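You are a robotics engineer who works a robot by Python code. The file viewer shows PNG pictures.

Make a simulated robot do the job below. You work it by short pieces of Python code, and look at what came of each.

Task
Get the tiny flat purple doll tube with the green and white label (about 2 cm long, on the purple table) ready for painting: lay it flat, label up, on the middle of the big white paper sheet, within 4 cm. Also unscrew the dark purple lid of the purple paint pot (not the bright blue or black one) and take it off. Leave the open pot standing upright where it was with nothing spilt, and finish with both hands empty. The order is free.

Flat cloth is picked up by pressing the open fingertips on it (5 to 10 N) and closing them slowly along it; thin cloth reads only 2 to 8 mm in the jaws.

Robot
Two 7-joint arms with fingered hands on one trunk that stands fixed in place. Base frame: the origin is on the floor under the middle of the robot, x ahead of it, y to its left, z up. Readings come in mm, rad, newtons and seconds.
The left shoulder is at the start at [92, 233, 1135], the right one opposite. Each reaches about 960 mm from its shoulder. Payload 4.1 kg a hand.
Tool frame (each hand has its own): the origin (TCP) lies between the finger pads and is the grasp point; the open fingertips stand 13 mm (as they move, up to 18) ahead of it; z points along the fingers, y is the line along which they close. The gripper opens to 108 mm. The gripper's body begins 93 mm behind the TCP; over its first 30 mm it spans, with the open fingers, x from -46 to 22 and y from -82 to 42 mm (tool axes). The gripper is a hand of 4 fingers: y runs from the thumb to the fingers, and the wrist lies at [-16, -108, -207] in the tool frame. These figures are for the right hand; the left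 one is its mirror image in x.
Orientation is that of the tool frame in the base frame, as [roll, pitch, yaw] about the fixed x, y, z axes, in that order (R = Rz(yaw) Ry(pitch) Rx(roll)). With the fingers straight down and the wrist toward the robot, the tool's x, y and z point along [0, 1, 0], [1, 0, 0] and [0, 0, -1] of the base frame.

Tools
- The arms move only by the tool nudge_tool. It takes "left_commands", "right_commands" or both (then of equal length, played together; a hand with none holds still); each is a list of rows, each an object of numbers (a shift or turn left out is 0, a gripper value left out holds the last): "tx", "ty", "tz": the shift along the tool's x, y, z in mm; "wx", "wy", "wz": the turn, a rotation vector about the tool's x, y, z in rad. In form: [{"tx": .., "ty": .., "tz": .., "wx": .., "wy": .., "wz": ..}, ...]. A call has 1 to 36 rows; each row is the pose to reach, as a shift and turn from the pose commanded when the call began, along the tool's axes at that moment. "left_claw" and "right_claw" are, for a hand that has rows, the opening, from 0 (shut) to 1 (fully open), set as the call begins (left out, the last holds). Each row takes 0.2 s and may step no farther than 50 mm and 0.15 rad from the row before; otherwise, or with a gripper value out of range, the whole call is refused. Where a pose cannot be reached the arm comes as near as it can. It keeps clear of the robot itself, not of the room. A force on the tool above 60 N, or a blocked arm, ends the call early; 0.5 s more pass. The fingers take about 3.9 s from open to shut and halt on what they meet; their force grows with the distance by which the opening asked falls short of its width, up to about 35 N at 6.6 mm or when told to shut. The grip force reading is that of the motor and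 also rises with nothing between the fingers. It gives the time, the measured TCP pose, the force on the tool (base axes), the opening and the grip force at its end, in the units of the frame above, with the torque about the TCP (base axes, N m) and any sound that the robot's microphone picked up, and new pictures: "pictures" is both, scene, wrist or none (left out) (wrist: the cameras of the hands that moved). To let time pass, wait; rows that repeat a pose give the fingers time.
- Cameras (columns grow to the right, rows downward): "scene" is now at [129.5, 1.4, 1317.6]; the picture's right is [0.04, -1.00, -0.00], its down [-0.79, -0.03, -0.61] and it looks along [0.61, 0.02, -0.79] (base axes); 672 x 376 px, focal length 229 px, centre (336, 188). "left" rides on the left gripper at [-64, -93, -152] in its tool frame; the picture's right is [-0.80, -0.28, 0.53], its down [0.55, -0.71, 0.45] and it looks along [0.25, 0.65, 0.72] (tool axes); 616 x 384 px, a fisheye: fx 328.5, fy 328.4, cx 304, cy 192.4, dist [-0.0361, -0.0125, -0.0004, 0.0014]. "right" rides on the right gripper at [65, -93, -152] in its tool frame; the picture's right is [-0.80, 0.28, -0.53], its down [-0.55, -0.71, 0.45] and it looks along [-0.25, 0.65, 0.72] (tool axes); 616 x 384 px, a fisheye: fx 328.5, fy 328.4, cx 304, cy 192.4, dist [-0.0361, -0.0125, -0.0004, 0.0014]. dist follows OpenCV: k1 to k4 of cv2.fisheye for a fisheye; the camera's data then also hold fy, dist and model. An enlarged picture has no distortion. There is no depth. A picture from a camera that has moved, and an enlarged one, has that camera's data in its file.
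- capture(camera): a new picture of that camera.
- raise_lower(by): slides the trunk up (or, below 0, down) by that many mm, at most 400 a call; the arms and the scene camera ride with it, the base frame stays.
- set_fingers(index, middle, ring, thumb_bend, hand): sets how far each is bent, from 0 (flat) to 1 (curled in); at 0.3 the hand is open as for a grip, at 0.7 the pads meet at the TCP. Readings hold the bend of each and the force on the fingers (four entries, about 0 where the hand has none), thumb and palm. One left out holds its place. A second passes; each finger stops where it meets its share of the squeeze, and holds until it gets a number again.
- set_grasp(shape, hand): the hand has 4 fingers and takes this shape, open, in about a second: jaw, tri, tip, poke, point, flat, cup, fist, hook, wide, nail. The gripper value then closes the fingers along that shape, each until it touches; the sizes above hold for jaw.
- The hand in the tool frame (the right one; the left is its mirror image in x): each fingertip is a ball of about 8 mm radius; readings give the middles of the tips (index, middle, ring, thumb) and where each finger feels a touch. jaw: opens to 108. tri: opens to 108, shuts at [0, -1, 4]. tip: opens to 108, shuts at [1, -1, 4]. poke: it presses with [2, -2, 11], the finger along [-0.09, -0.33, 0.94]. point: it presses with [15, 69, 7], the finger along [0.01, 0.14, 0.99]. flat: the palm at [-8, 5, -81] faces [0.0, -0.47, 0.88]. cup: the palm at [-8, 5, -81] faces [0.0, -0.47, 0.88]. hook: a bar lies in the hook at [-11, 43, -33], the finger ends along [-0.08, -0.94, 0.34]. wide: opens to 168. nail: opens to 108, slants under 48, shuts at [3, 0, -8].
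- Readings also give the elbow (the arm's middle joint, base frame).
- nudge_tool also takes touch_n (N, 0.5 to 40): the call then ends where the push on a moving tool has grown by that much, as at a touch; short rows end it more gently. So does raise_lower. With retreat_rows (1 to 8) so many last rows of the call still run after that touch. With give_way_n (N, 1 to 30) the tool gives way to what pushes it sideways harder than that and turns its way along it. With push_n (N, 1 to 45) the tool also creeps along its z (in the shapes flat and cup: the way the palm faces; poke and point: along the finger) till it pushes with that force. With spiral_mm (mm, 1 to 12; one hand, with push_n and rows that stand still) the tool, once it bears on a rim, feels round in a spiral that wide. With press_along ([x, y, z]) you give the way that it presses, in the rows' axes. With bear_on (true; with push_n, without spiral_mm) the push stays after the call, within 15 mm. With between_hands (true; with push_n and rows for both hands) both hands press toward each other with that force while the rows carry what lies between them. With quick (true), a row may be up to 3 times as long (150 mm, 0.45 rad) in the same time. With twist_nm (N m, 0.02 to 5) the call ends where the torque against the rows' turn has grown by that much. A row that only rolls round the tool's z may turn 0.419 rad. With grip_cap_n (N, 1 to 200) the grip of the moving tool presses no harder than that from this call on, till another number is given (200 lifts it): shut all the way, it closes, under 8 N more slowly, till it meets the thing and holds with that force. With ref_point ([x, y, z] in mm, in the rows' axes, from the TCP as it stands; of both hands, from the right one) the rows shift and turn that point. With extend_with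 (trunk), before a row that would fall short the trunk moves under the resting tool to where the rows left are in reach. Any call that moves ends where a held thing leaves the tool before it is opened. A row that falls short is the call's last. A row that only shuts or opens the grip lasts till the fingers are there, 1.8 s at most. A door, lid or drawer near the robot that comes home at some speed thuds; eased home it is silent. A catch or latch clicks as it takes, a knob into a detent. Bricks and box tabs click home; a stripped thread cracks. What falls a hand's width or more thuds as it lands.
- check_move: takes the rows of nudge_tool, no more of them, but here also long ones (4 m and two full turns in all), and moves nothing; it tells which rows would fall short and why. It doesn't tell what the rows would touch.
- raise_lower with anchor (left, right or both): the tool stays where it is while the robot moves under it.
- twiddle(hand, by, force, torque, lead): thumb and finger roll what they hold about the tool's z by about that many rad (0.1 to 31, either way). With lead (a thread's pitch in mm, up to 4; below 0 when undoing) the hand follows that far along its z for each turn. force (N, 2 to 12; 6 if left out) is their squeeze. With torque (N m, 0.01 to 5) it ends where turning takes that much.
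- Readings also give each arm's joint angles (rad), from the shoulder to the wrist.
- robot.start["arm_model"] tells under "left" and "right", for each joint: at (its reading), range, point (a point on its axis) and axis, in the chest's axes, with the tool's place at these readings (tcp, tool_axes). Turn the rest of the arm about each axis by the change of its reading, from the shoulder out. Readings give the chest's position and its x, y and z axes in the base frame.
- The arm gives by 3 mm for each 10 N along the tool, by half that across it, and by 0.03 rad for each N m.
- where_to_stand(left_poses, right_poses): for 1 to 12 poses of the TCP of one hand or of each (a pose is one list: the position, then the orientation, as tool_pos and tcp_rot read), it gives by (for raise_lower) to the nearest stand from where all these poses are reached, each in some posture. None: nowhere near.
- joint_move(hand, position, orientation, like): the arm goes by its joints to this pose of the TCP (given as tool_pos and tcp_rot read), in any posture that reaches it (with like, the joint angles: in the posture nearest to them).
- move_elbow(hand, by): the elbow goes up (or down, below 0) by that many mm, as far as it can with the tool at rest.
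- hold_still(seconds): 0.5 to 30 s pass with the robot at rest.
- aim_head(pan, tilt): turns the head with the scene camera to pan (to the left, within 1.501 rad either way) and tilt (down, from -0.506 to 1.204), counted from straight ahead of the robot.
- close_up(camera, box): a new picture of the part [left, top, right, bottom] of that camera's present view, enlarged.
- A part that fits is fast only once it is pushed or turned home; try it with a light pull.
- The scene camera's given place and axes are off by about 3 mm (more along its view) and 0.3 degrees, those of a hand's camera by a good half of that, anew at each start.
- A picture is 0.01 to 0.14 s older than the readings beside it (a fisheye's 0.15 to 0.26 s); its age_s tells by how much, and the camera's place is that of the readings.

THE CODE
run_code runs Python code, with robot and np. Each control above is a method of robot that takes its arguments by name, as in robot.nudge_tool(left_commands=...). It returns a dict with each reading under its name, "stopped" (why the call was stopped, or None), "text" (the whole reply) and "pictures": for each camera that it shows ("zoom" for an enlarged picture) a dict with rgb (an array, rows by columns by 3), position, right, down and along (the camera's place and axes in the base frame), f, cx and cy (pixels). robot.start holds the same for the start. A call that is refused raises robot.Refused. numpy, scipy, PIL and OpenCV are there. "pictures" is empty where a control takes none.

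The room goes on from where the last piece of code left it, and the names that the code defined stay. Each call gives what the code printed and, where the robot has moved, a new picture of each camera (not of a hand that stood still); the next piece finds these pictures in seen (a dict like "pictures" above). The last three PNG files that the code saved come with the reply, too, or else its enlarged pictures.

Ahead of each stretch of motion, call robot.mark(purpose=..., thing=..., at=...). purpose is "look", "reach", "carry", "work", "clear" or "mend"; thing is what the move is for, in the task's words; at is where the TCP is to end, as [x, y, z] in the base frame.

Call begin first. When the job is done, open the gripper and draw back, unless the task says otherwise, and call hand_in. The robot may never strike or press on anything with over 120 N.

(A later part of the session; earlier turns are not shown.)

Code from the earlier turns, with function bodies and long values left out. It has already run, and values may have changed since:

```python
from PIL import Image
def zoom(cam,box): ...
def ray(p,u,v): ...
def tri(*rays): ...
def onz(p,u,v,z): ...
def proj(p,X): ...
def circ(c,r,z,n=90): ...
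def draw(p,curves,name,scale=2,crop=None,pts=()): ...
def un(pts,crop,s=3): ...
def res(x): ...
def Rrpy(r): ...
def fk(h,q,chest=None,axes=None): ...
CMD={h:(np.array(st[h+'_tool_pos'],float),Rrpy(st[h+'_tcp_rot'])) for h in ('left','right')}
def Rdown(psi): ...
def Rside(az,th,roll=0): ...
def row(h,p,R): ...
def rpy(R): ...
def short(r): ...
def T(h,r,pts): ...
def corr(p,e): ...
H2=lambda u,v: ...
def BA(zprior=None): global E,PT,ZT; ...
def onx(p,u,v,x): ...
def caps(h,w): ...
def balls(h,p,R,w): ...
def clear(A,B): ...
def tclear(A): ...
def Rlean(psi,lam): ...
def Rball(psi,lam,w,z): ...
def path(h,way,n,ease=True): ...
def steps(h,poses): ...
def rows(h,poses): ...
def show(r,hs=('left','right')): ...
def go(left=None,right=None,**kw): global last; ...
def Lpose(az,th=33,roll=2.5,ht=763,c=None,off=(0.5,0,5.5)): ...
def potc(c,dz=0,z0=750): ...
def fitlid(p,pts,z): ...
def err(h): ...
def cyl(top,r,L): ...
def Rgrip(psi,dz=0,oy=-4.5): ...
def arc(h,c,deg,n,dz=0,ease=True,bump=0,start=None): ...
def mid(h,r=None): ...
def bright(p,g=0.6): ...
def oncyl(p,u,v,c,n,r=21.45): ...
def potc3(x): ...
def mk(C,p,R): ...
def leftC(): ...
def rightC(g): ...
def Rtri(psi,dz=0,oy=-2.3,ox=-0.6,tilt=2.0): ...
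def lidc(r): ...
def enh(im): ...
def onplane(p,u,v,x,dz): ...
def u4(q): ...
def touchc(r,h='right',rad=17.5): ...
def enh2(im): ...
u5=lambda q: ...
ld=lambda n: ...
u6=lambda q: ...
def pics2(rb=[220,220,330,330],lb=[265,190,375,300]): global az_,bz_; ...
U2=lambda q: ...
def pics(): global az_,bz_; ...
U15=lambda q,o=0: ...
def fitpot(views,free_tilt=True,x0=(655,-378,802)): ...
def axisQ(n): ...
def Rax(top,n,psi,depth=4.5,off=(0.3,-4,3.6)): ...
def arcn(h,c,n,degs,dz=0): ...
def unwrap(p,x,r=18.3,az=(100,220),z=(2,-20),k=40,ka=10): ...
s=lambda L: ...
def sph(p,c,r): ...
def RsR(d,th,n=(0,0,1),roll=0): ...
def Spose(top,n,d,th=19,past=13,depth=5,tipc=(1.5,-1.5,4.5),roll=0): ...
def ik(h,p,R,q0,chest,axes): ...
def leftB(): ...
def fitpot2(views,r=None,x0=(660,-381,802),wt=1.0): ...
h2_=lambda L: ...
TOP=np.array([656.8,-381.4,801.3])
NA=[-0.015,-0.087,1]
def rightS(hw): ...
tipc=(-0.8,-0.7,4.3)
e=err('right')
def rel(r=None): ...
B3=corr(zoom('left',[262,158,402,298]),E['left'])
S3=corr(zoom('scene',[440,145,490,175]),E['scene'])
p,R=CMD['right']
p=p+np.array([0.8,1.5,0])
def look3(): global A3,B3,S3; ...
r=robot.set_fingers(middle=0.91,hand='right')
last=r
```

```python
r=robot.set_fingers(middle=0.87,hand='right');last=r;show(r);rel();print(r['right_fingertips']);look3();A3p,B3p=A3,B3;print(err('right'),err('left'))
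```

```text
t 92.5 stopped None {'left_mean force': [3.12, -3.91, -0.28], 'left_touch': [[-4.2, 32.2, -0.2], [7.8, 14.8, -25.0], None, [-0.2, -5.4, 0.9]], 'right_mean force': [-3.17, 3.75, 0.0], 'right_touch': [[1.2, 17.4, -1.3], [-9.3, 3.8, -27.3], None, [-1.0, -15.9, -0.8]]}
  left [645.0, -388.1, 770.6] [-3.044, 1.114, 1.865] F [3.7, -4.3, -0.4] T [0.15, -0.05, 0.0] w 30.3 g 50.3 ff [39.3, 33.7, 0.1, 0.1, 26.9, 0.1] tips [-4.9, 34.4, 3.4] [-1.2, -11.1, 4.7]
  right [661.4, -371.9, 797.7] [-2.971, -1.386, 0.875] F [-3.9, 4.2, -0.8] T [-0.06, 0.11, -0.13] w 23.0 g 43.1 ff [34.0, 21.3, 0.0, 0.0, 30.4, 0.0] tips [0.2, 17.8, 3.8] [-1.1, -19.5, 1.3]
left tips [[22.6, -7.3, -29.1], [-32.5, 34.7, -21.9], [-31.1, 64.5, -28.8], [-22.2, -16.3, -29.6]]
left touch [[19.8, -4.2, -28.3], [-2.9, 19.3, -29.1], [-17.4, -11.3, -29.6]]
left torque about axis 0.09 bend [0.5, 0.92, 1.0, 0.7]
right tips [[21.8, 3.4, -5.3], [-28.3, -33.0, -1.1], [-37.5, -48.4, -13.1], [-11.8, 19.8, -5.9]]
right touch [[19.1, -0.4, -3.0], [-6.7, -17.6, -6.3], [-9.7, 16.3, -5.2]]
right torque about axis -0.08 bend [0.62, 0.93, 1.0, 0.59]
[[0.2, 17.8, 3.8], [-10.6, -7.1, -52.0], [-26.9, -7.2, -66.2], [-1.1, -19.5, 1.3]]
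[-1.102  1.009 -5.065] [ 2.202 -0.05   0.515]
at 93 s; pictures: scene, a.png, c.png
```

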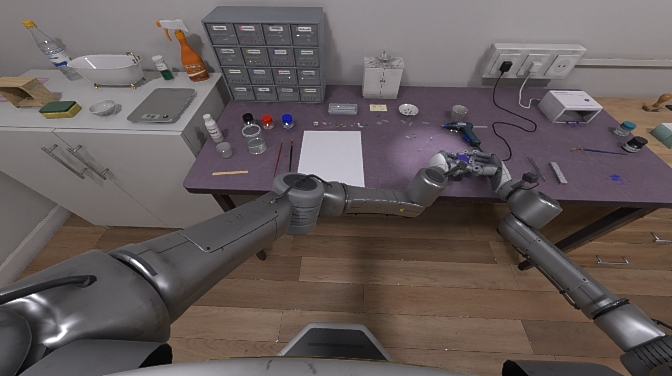

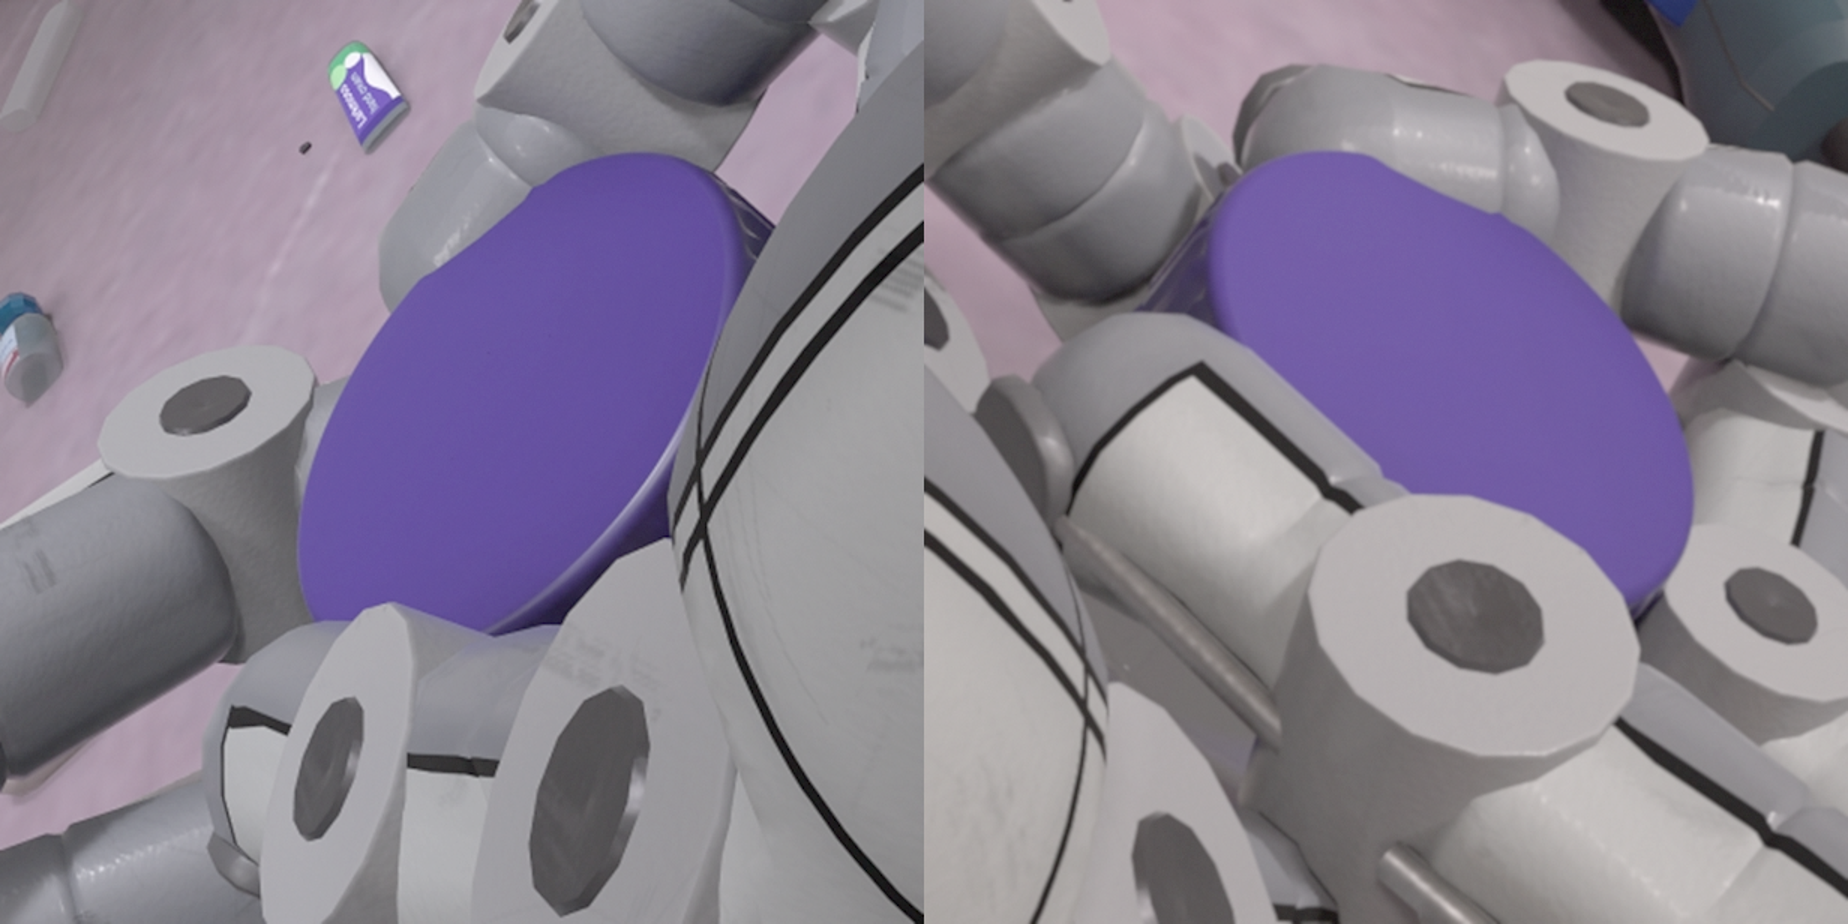

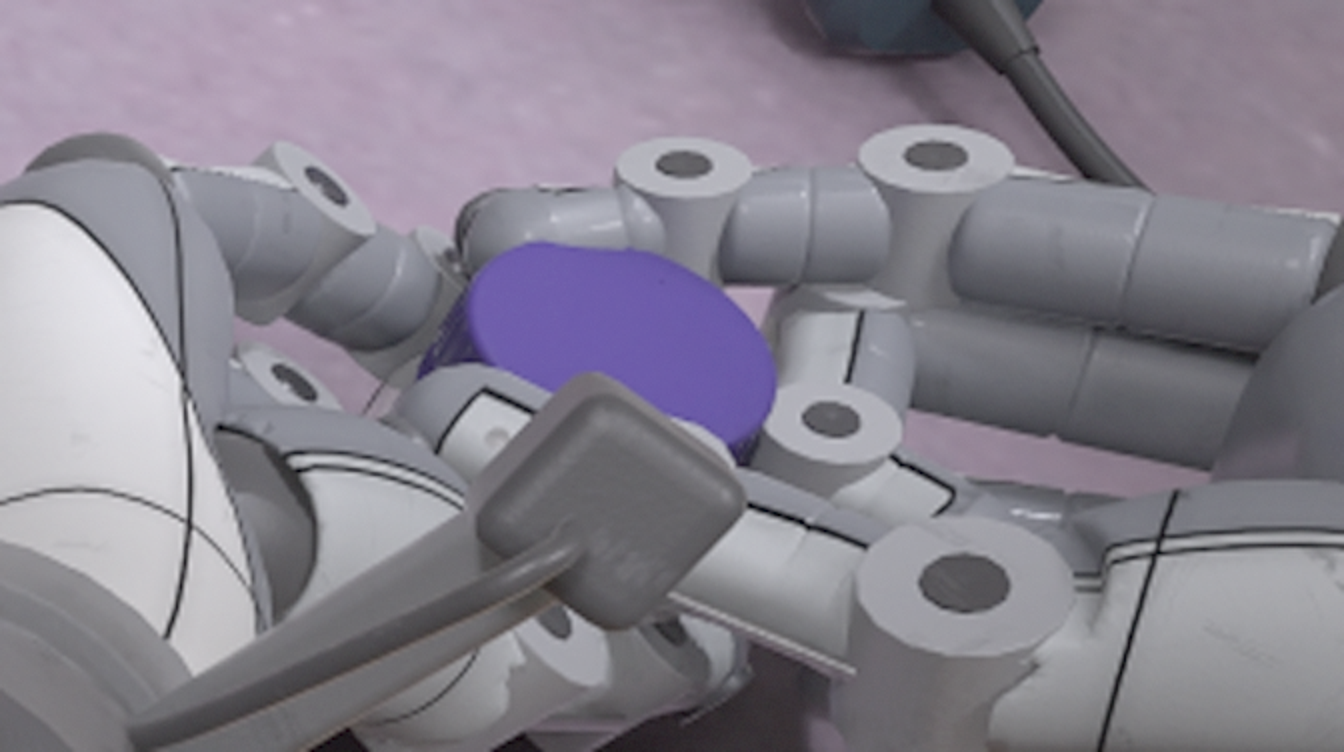

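```python
c=TOP-4.5*axisQ(NA)[0]-err('right')
P=arcn('right',c,NA,[5,10,15,20],dz=0.6)
P=[(p+np.array([-1,1,0])*(i+1)/4,R) for i,(p,R) in enumerate(P)]
robot.mark(purpose='work',thing='dark purple lid of the purple paint pot',at=[float(v) for v in P[-1][0]])
r=go(right=P);rel();print(r['right_fingertips']);look3();print(err('right'),err('left'))
```

```text
t 93.7 stopped None {'left_touch': [[-3.3, 34.3, 3.3], [7.7, 16.5, -24.2], None, [-0.5, -3.8, 1.8]], 'right_touch': [[0.5, 18.4, 2.1], [-9.0, 4.6, -27.2], None, [0.1, -14.1, -2.5]], "right joints allow a turn about the tool's z of": [0.524, -1.047]}
  left [645.8, -387.7, 771.2] [-3.04, 1.117, 1.886] F [0.3, -1.1, 2.8] T [0.04, -0.12, 0.49] w 31.8 g 39.8 ff [31.1, 22.3, 0.0, 0.1, 26.3, 0.0] tips [-3.7, 38.5, 3.9] [-1.0, -8.5, 4.7]
  right [658.0, -372.7, 798.5] [-3.109, -1.395, 1.341] F [0.2, 2.3, -0.1] T [0.07, 0.06, -0.54] w 23.8 g 43.4 ff [30.2, 23.7, 0.1, 0.0, 32.7, 0.0] tips [1.2, 20.8, 3.5] [-0.6, -16.9, 2.1]
left tips [[27.3, -5.4, -30.2], [-33.0, 32.8, -21.1], [-31.5, 64.7, -28.4], [-18.7, -15.4, -29.4]]
left touch [[23.0, -5.6, -30.1], [-0.8, 19.5, -29.0], [-14.8, -11.5, -29.2]]
left torque about axis 0.51 bend [0.48, 0.91, 1.0, 0.72]
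right tips [[22.3, 7.9, -3.4], [-15.5, -41.2, -0.5], [-19.9, -59.7, -12.2], [-15.1, 13.6, -4.6]]
right touch [[19.6, 6.9, -3.7], [0.0, -20.5, -5.2], [-13.1, 8.9, -2.8]]
right torque about axis -0.54 bend [0.6, 0.93, 1.0, 0.61]
[[1.2, 20.8, 3.5], [-10.6, -6.6, -50.9], [-26.9, -7.2, -66.2], [-0.6, -16.9, 2.1]]
[-0.09  -1.739 -4.899] [3.002 0.35  1.115]
at 94 s; pictures: scene, right, a.png, c.png
```

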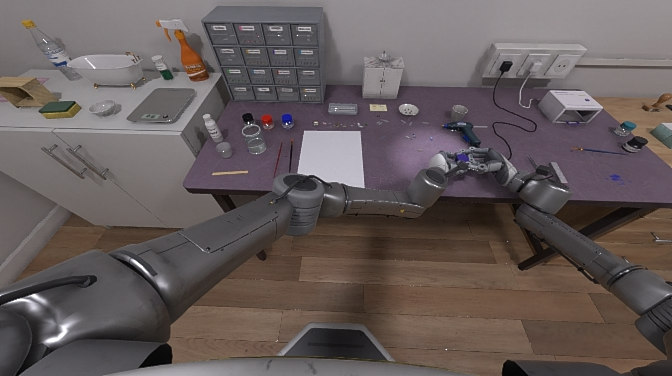

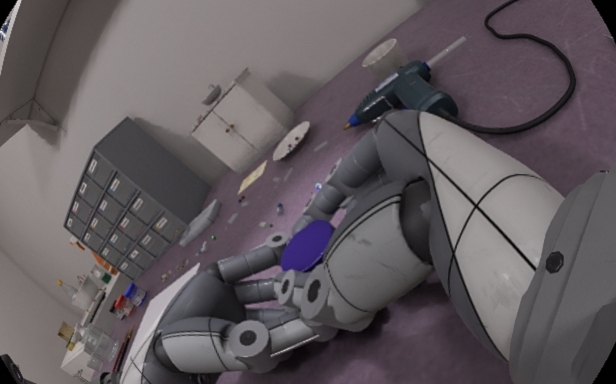

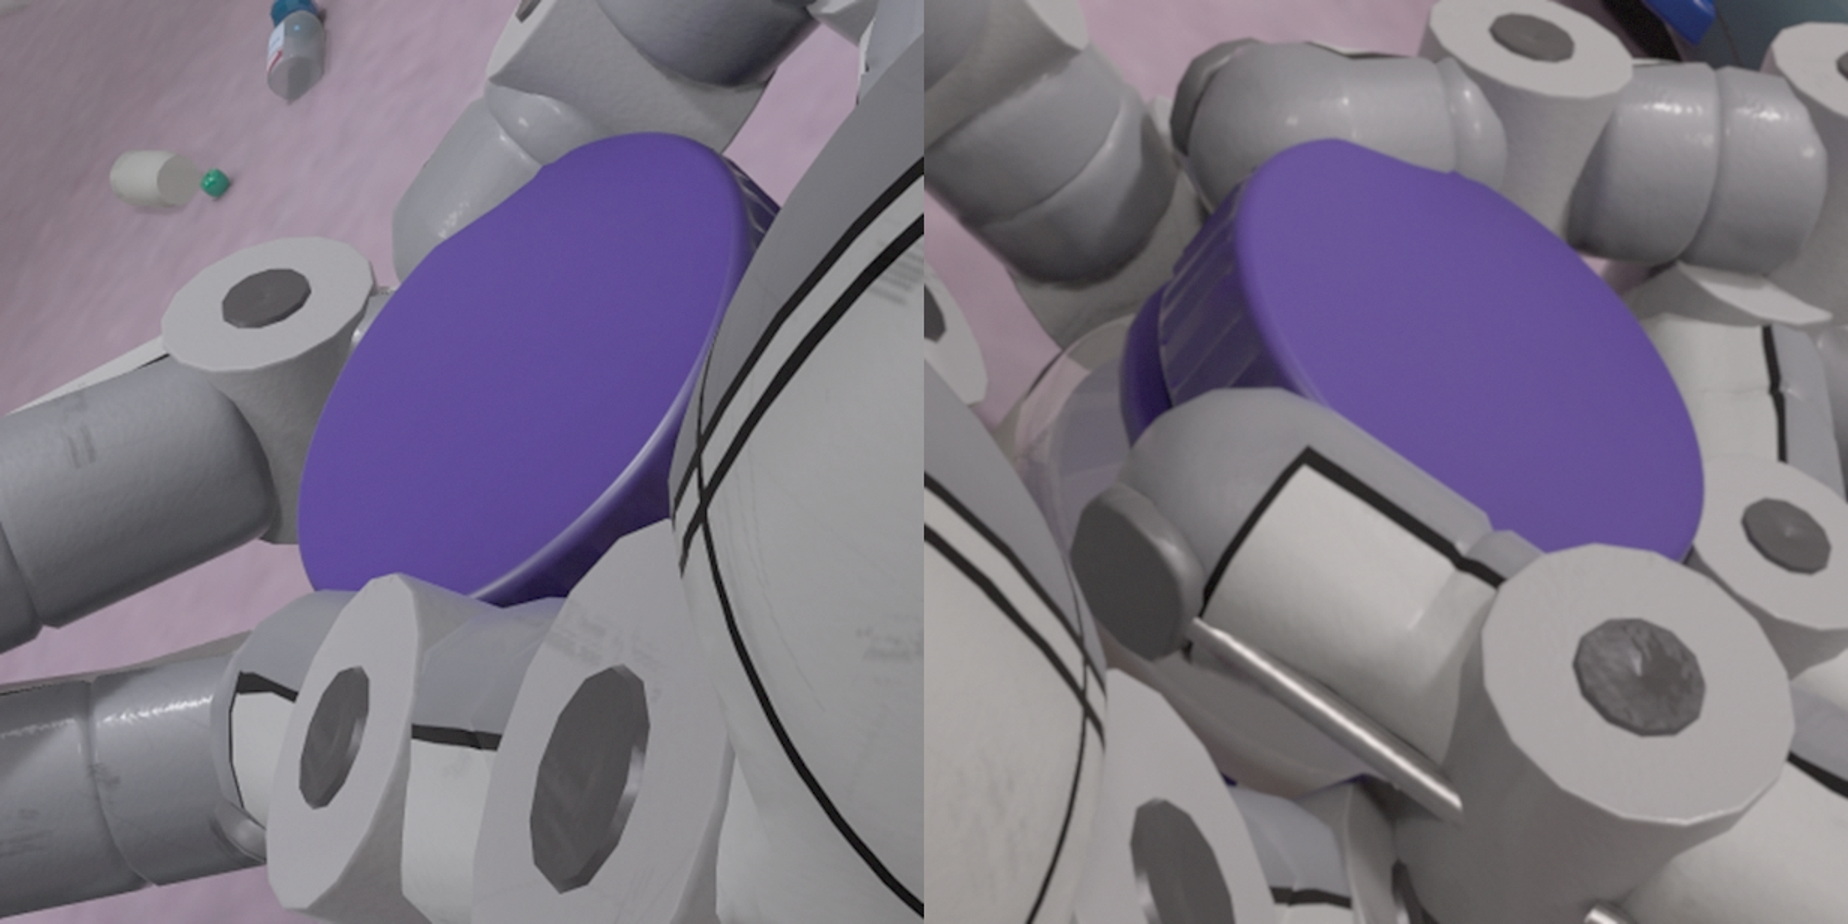

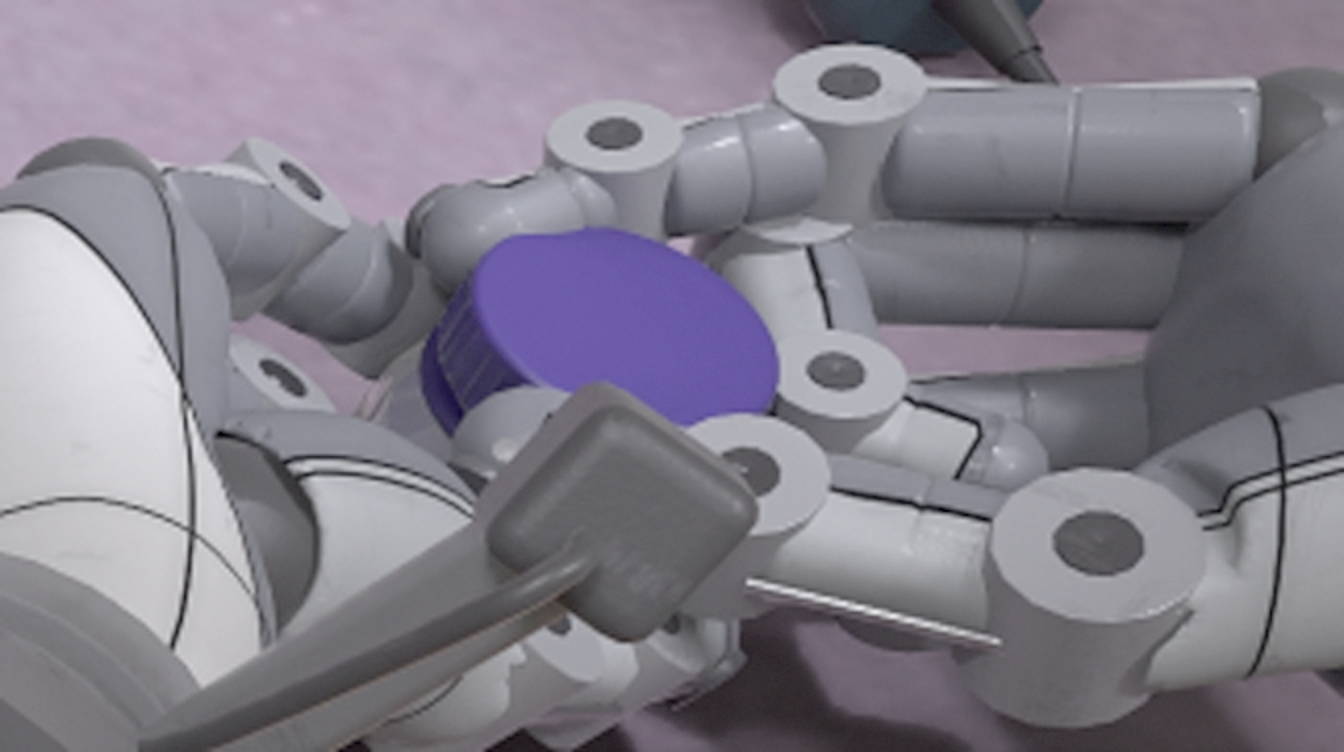

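```python
def ref3():
    return [corr(zoom('left',[265,180,329,244]),E['left']),corr(zoom('left',[275,235,339,299]),E['left']),corr(zoom('right',[285,215,349,279]),E['right'])]
R0_=ref3()
Image.fromarray(np.hstack([bright(q,0.5)['rgb'] for q in R0_])).save('a.png')
Z=zoom('right',[260,260,400,384]);Image.fromarray(bright(Z,0.5)['rgb']).resize((1232,1232),Image.BICUBIC).save('b.png')
```

```text
at 94 s; pictures: a.png, b.png
```

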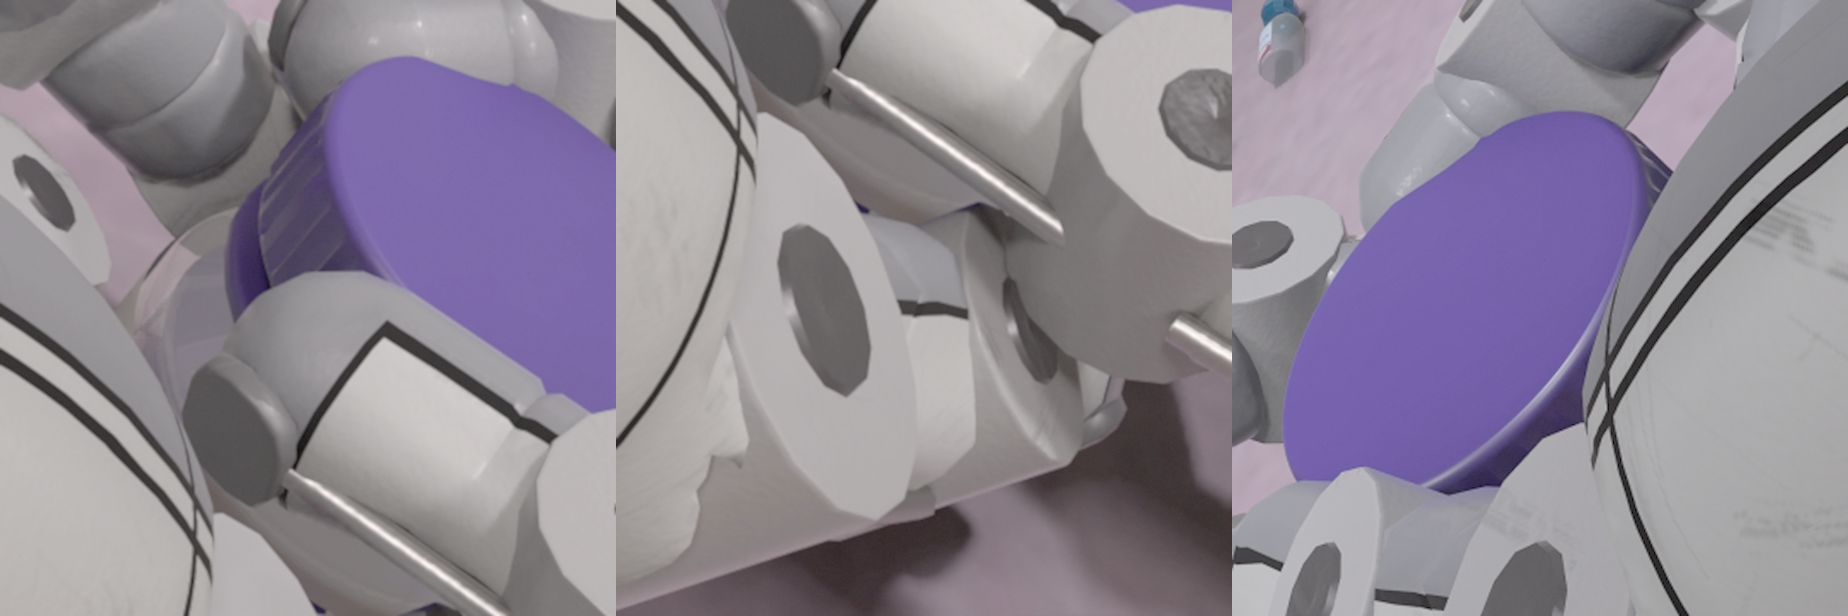

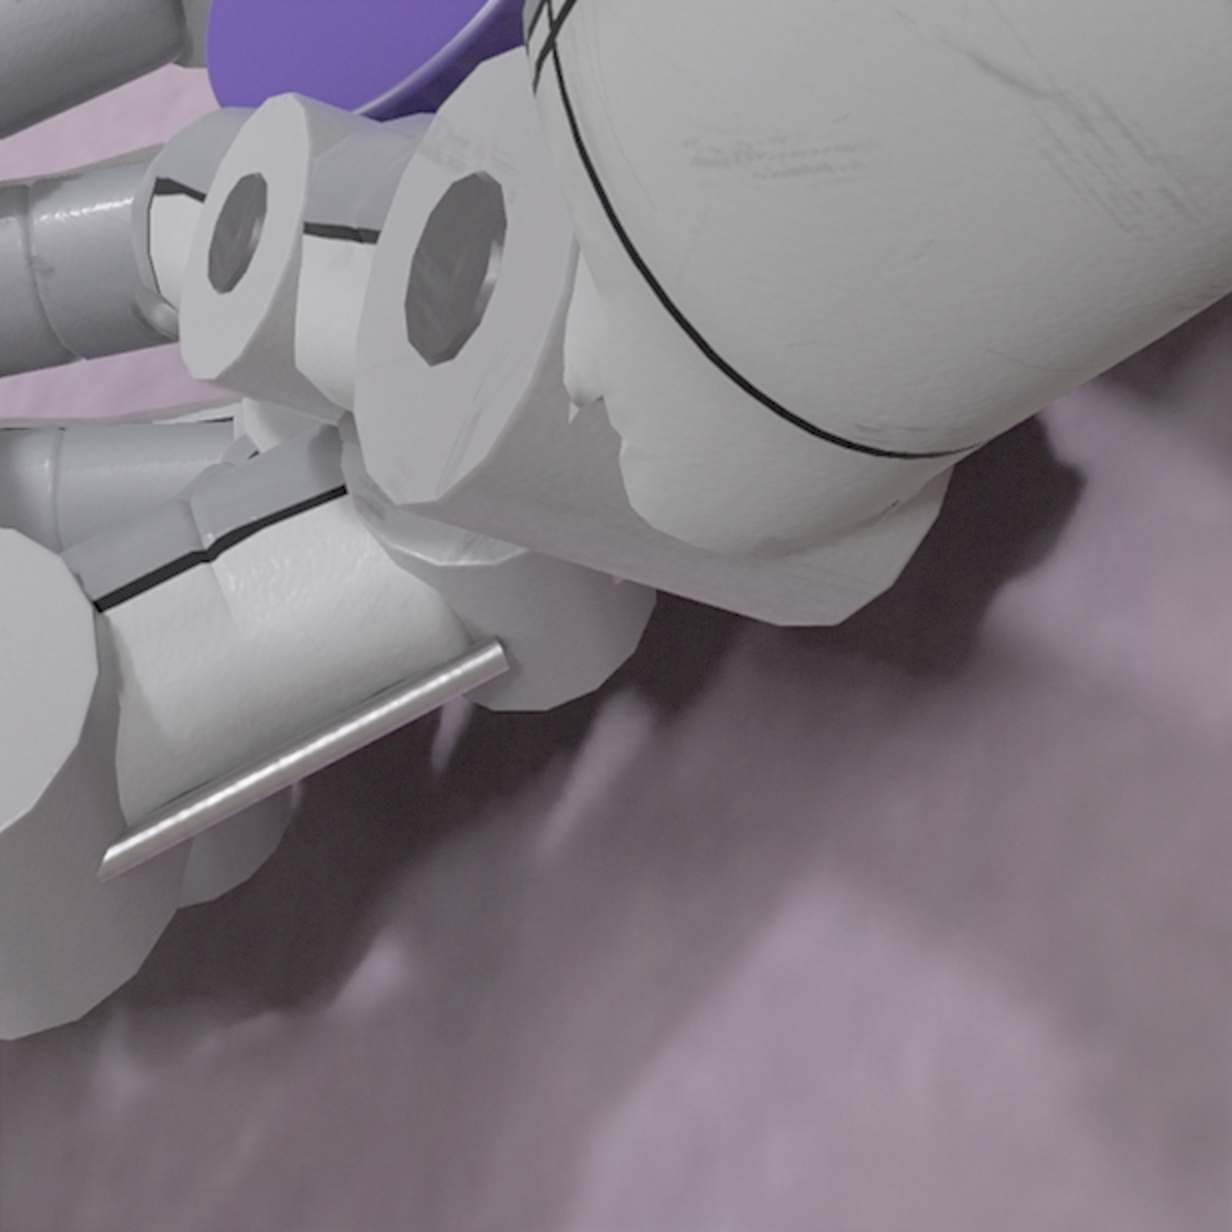

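```python
TOP=TOP+np.array([1.2,-1.6,0])
c=TOP-4.5*axisQ(NA)[0]-err('right')
P=arcn('right',c,NA,[3,6],dz=0.1)
r=go(right=P);rel();print(r['right_fingertips'])
R1_=ref3()
def cmp3(Ra,Rb,nm='a.png'): Image.fromarray(np.vstack([np.hstack([bright(q,0.5)['rgb'] for q in RR]) for RR in (Ra,Rb)])).save(nm)
cmp3(R0_,R1_)
```

```text
t 94.5 stopped None {'left_touch': [[-2.6, 34.1, 2.7], [9.3, 14.9, -23.6], None, [-0.9, -4.4, 2.1]], 'right_touch': [[1.5, 18.1, 0.1], [-9.0, 2.8, -26.9], None, [-0.8, -14.0, -4.0]], "right joints allow a turn about the tool's z of": [0.524, -0.873]}
  left [644.9, -388.1, 773.0] [-3.045, 1.119, 1.886] F [2.2, -2.9, 3.8] T [-0.04, -0.15, 0.53] w 31.8 g 34.2 ff [28.8, 11.1, 0.0, 0.0, 28.6, 0.1] tips [-2.7, 37.9, 2.8] [-1.0, -8.5, 4.7]
  right [658.3, -369.9, 798.9] [3.122, -1.396, 1.496] F [-2.3, 2.7, -0.9] T [0.14, 0.15, -0.54] w 23.3 g 45.1 ff [29.0, 26.3, 0.0, 0.0, 34.7, 0.0] tips [1.1, 22.6, 4.7] [-0.6, -16.9, 2.1]
left tips [[24.2, -2.6, -28.9], [-33.1, 36.8, -19.0], [-34.0, 65.9, -26.8], [-20.8, -14.0, -27.7]]
left touch [[20.5, -3.3, -28.7], [-4.7, 20.5, -28.9], [-17.3, -10.7, -27.1]]
left torque about axis 0.59 bend [0.48, 0.91, 1.0, 0.72]
right tips [[23.2, 15.5, -3.8], [-11.0, -38.7, -0.2], [-13.6, -57.1, -12.3], [-16.4, 16.3, -4.6]]
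right touch [[18.3, 11.6, -2.2], [0.4, -15.6, -5.2], [-14.1, 10.1, -3.2]]
right torque about axis -0.52 bend [0.59, 0.93, 1.0, 0.61]
[[1.1, 22.6, 4.7], [-10.4, -6.4, -51.4], [-26.9, -7.2, -66.2], [-0.6, -16.9, 2.1]]
at 94 s; pictures: scene, right, a.png
```

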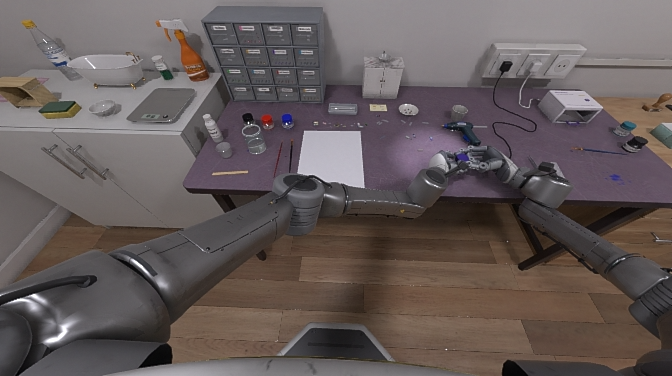

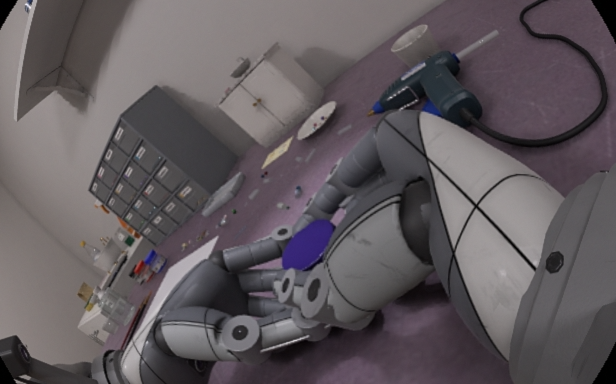

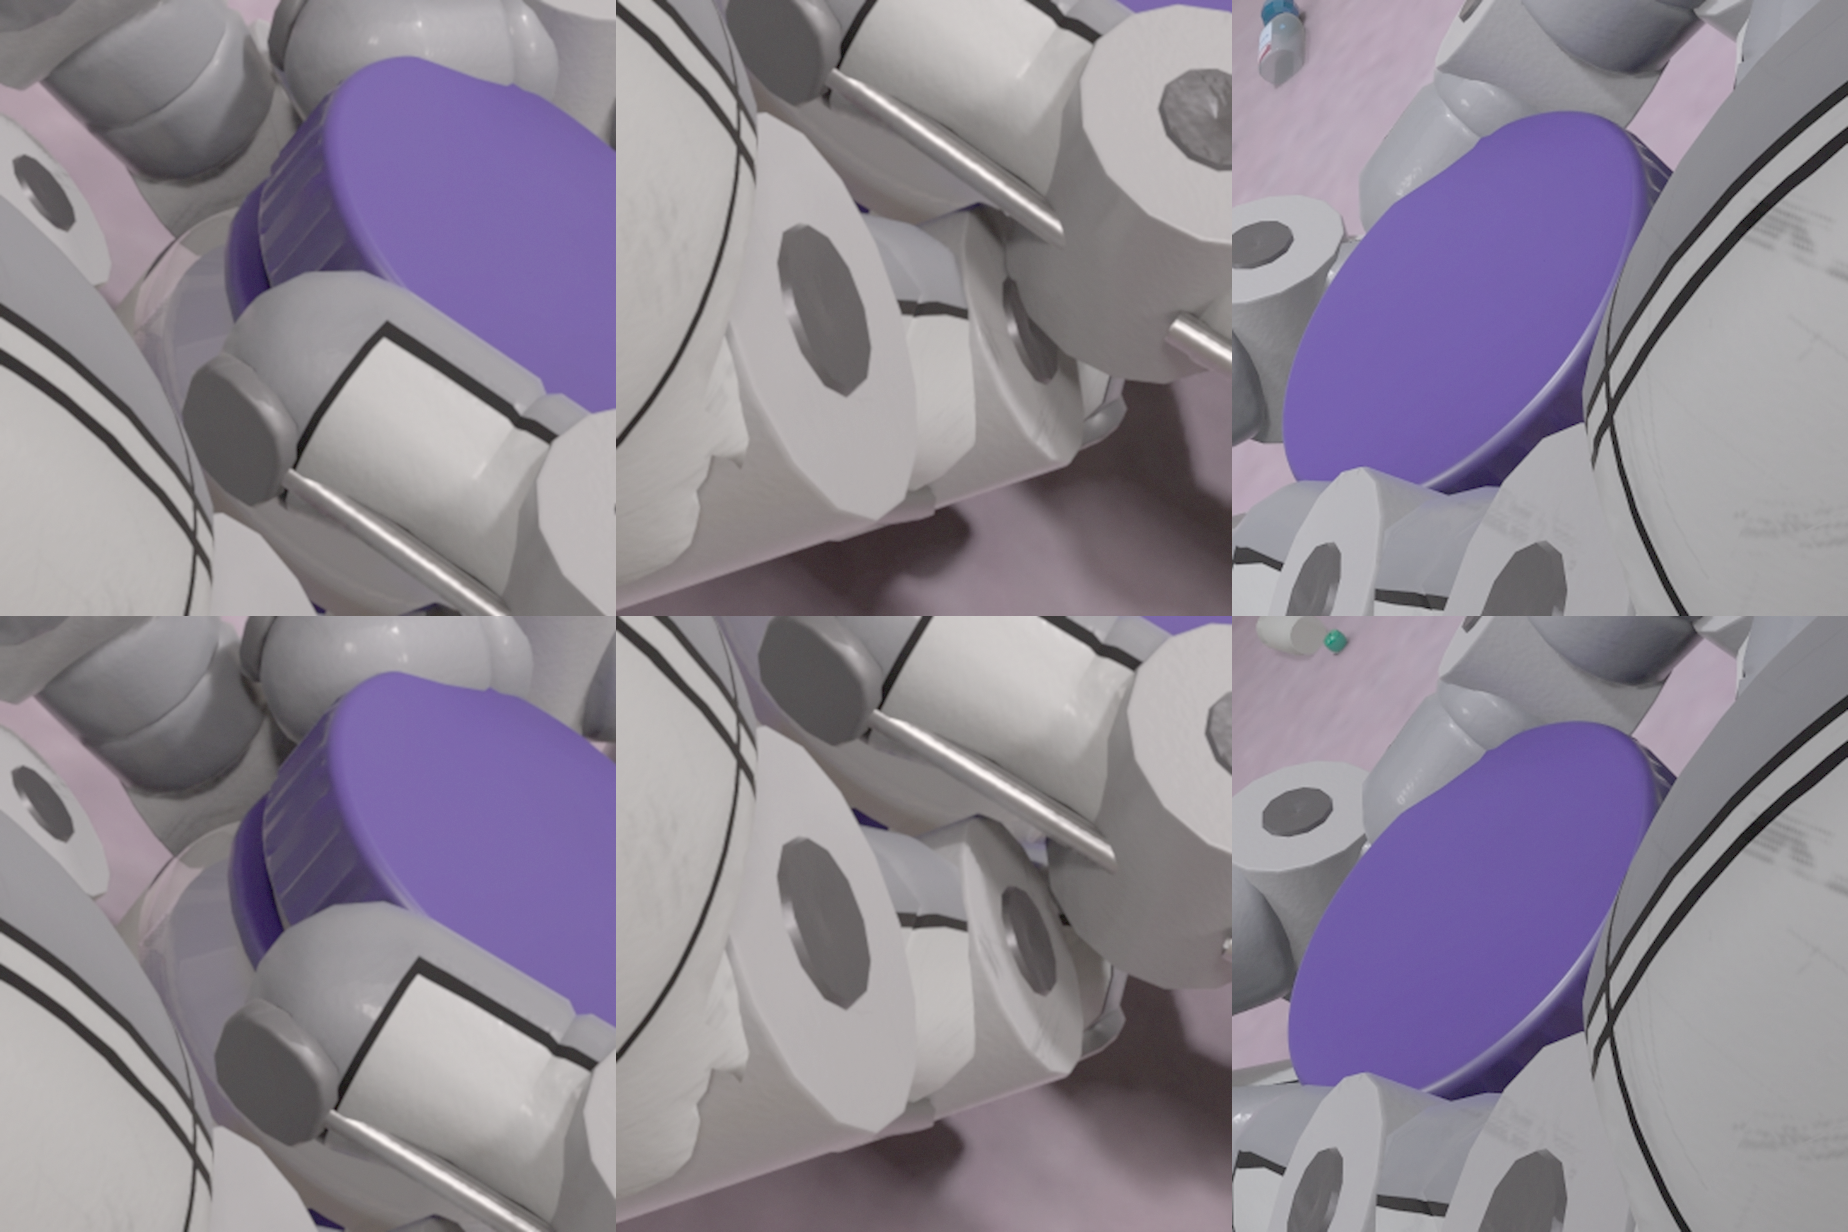

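```python
TOP=TOP+np.array([0.3,1.8,0])
c=TOP-4.5*axisQ(NA)[0]-err('right')
sh=np.array([-10.5,4.0,4.0])
P=arcn('right',c,NA,list(np.linspace(0,-36,10)[1:]))
w=[0,0.05,0.2,0.35,0.5,0.65,0.8,0.92,1]
P=[(p+sh*k,R) for k,(p,R) in zip(w,P)]
robot.mark(purpose='mend',thing='purple paint pot',at=[float(v) for v in P[-1][0]])
r=robot.set_fingers(middle=1.0,hand='left');last=r;show(r);rel()
r=go(right=P);TOP=TOP+sh;rel();print(r['left_fingertips'],r['right_fingertips']);look3()
```

```text
t 95.4 stopped None {'left_mean force': [3.85, -3.42, 3.43], 'left_touch': [[-2.2, 32.8, -1.0], [8.4, 22.2, -25.4], None, [0.4, -5.2, -1.3]], 'right_mean force': [-4.25, 3.65, -0.16], 'right_touch': [[0.8, 19.3, 0.1], [-9.4, 5.3, -26.7], None, [-1.8, -13.8, -3.8]]}
  left [646.4, -388.1, 771.9] [-3.034, 1.119, 1.881] F [3.9, -3.0, 3.4] T [0.03, -0.05, 0.13] w 29.6 g 33.0 ff [25.2, 9.3, 0.0, 0.0, 30.6, 0.0] tips [-2.8, 35.8, 2.9] [-1.1, -8.7, 3.0]
  right [656.6, -369.9, 799.9] [3.138, -1.399, 1.493] F [-5.5, 3.8, -0.5] T [0.13, 0.15, -0.22] w 23.5 g 45.1 ff [29.3, 25.9, 0.0, 0.1, 35.2, 0.0] tips [1.1, 20.8, 3.6] [-0.6, -16.9, 2.1]
left tips [[23.5, -5.6, -29.8], [-30.8, 50.9, -15.9], [-31.6, 64.3, -27.8], [-20.2, -14.3, -27.9]]
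left touch [[19.8, -2.5, -28.7], [3.9, 21.3, -29.0], [-17.7, -9.2, -28.0]]
left torque about axis 0.2 bend [0.5, 1.0, 1.0, 0.72]
right tips [[19.3, 13.2, -2.4], [-12.1, -40.2, 0.3], [-14.7, -58.9, -11.3], [-18.4, 14.4, -3.3]]
right touch [[17.5, 9.9, -1.7], [1.2, -17.4, -4.6], [-15.8, 8.1, -3.0]]
right torque about axis -0.18 bend [0.6, 0.93, 1.0, 0.61]
t 97.6 stopped None {'left_touch': [[-3.7, 26.1, 1.7], [7.9, 14.3, -29.1], None, [0.1, -10.2, -3.4]], 'right_touch': [[1.1, 18.8, 0.4], [-8.4, 7.3, -26.6], None, [-0.9, -14.9, -0.7]], "right joints allow a turn about the tool's z of": [2.967, -6.283]}
  left [641.5, -386.5, 773.1] [-3.039, 1.118, 1.854] F [-3.3, 0.8, 6.9] T [0.02, -0.13, -0.56] w 27.2 g 46.1 ff [33.9, 24.1, 0.1, 0.0, 32.9, 0.1] tips [-5.3, 29.7, 3.2] [-0.2, -12.1, 4.1]
  right [653.3, -369.7, 803.0] [-2.884, -1.376, 0.635] F [3.3, -1.7, -7.6] T [0.04, -0.04, 0.59] w 24.3 g 49.5 ff [37.6, 31.6, 0.1, 0.0, 30.8, 0.0] tips [1.9, 21.2, 3.6] [-0.9, -19.2, 1.9]
left tips [[23.5, -11.3, -29.6], [-24.9, 49.4, -17.1], [-24.4, 62.1, -30.5], [-18.0, -18.1, -31.5]]
left touch [[19.6, -10.1, -30.3], [1.9, 20.1, -29.2], [-17.3, -10.8, -29.3]]
left torque about axis -0.59 bend [0.54, 1.0, 1.0, 0.69]
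right tips [[24.4, -3.1, -2.3], [-29.4, -30.3, -0.2], [-45.0, -43.1, -11.6], [-8.4, 20.7, -4.3]]
right touch [[20.5, -4.1, -2.2], [-6.5, -18.9, -4.2], [-6.7, 16.0, -3.6]]
right torque about axis 0.55 bend [0.6, 0.91, 1.0, 0.6]
[[-5.3, 29.7, 3.2], [10.3, -7.5, -64.3], [27.0, -3.7, -71.2], [-0.2, -12.1, 4.1]] [[1.9, 21.2, 3.6], [-10.7, -3.2, -50.1], [-26.9, -7.2, -66.2], [-0.9, -19.2, 1.9]]
at 98 s; pictures: scene, right, left, a.png, c.png
```

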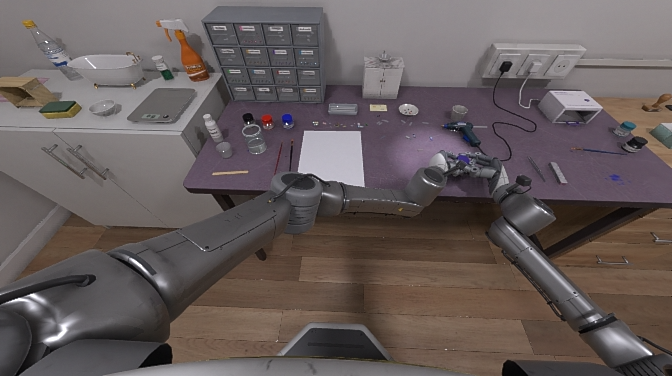

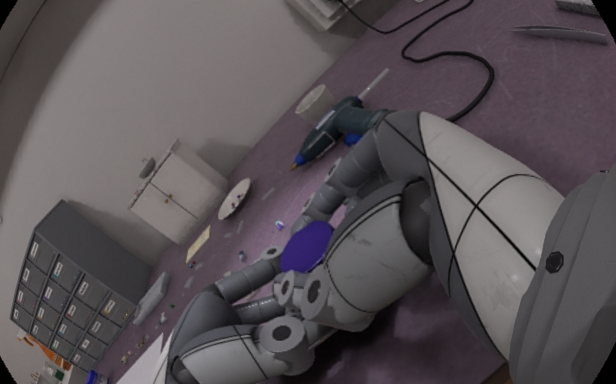

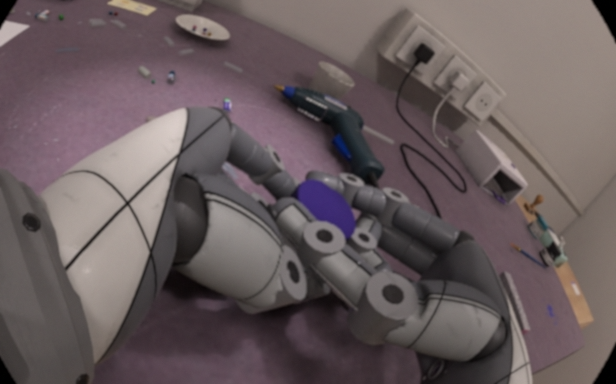

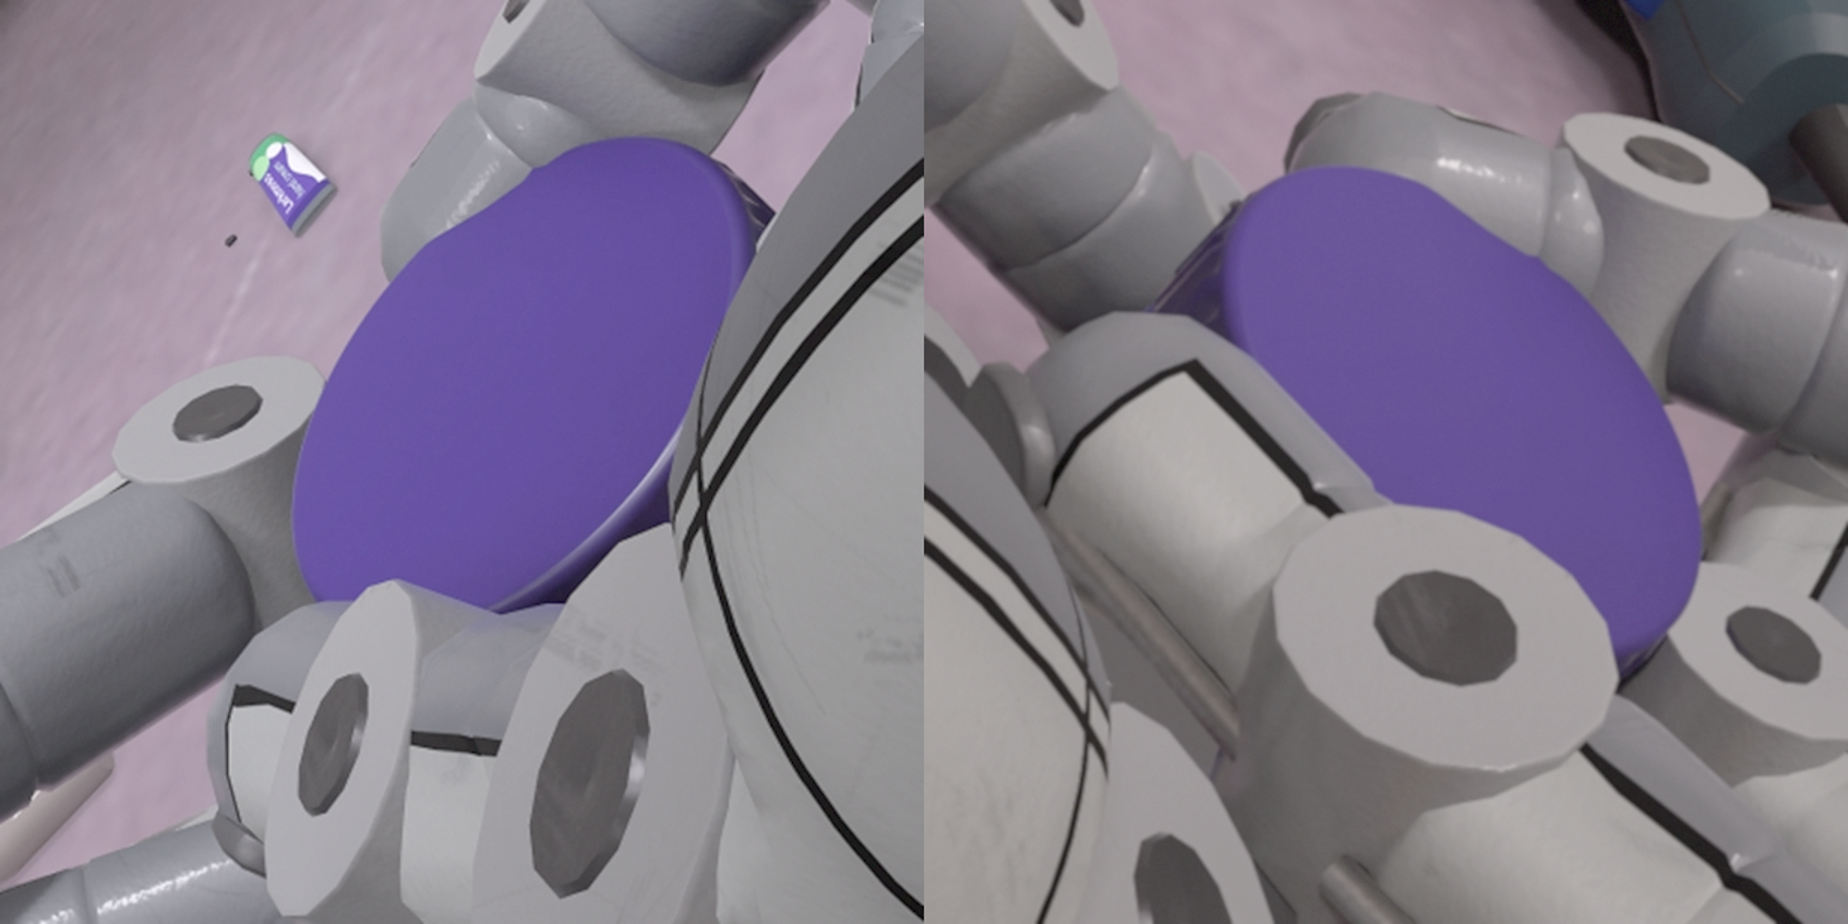

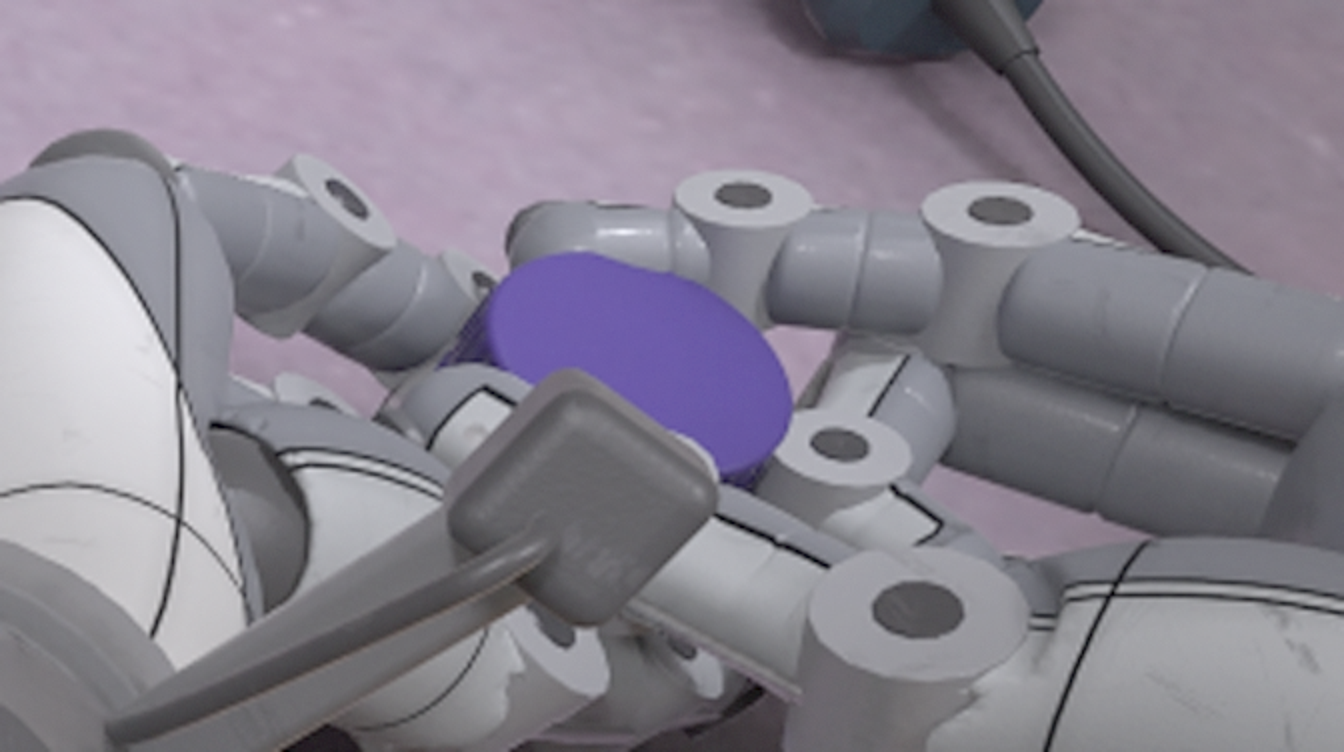

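```python
R2_=ref3()
r=robot.hold_still(seconds=0.8);last=r;show(r);rel()
R3_=ref3();cmp3(R2_,R3_)
```

```text
t 98.4 stopped None {'left_mean force': [-2.69, 0.88, 6.84], 'left_touch': [[-3.6, 27.3, 1.5], [7.5, 13.6, -28.3], None, [-0.4, -11.0, -3.7]], 'right_mean force': [2.57, -0.84, -7.65], 'right_touch': [[0.8, 19.1, -0.6], [-9.2, 7.5, -25.7], None, [-1.0, -14.8, -1.5]]}
  left [641.8, -386.6, 772.9] [-3.039, 1.118, 1.854] F [-3.0, 0.8, 7.4] T [0.05, -0.08, -0.54] w 27.2 g 45.5 ff [34.0, 24.4, 0.0, 0.0, 32.9, 0.0] tips [-5.3, 29.7, 3.2] [-0.2, -12.1, 4.1]
  right [653.5, -369.7, 802.8] [-2.884, -1.376, 0.635] F [2.4, -1.2, -6.4] T [0.09, -0.03, 0.58] w 24.3 g 49.8 ff [37.7, 31.7, 0.0, 0.0, 30.7, 0.1] tips [1.9, 21.2, 3.6] [-0.9, -19.2, 1.9]
left tips [[23.8, -11.5, -29.8], [-24.6, 49.2, -17.3], [-24.1, 62.0, -30.7], [-17.7, -18.2, -31.7]]
left touch [[21.0, -9.7, -30.6], [1.7, 19.0, -29.2], [-17.7, -10.9, -28.8]]
left torque about axis -0.58 bend [0.54, 1.0, 1.0, 0.69]
right tips [[24.6, -3.1, -2.5], [-29.2, -30.3, -0.4], [-44.8, -43.1, -11.8], [-8.2, 20.6, -4.5]]
right touch [[20.2, -5.1, -2.4], [-5.8, -18.6, -5.4], [-6.9, 15.3, -3.7]]
right torque about axis 0.55 bend [0.6, 0.91, 1.0, 0.6]
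at 98 s; pictures: scene, a.png
```

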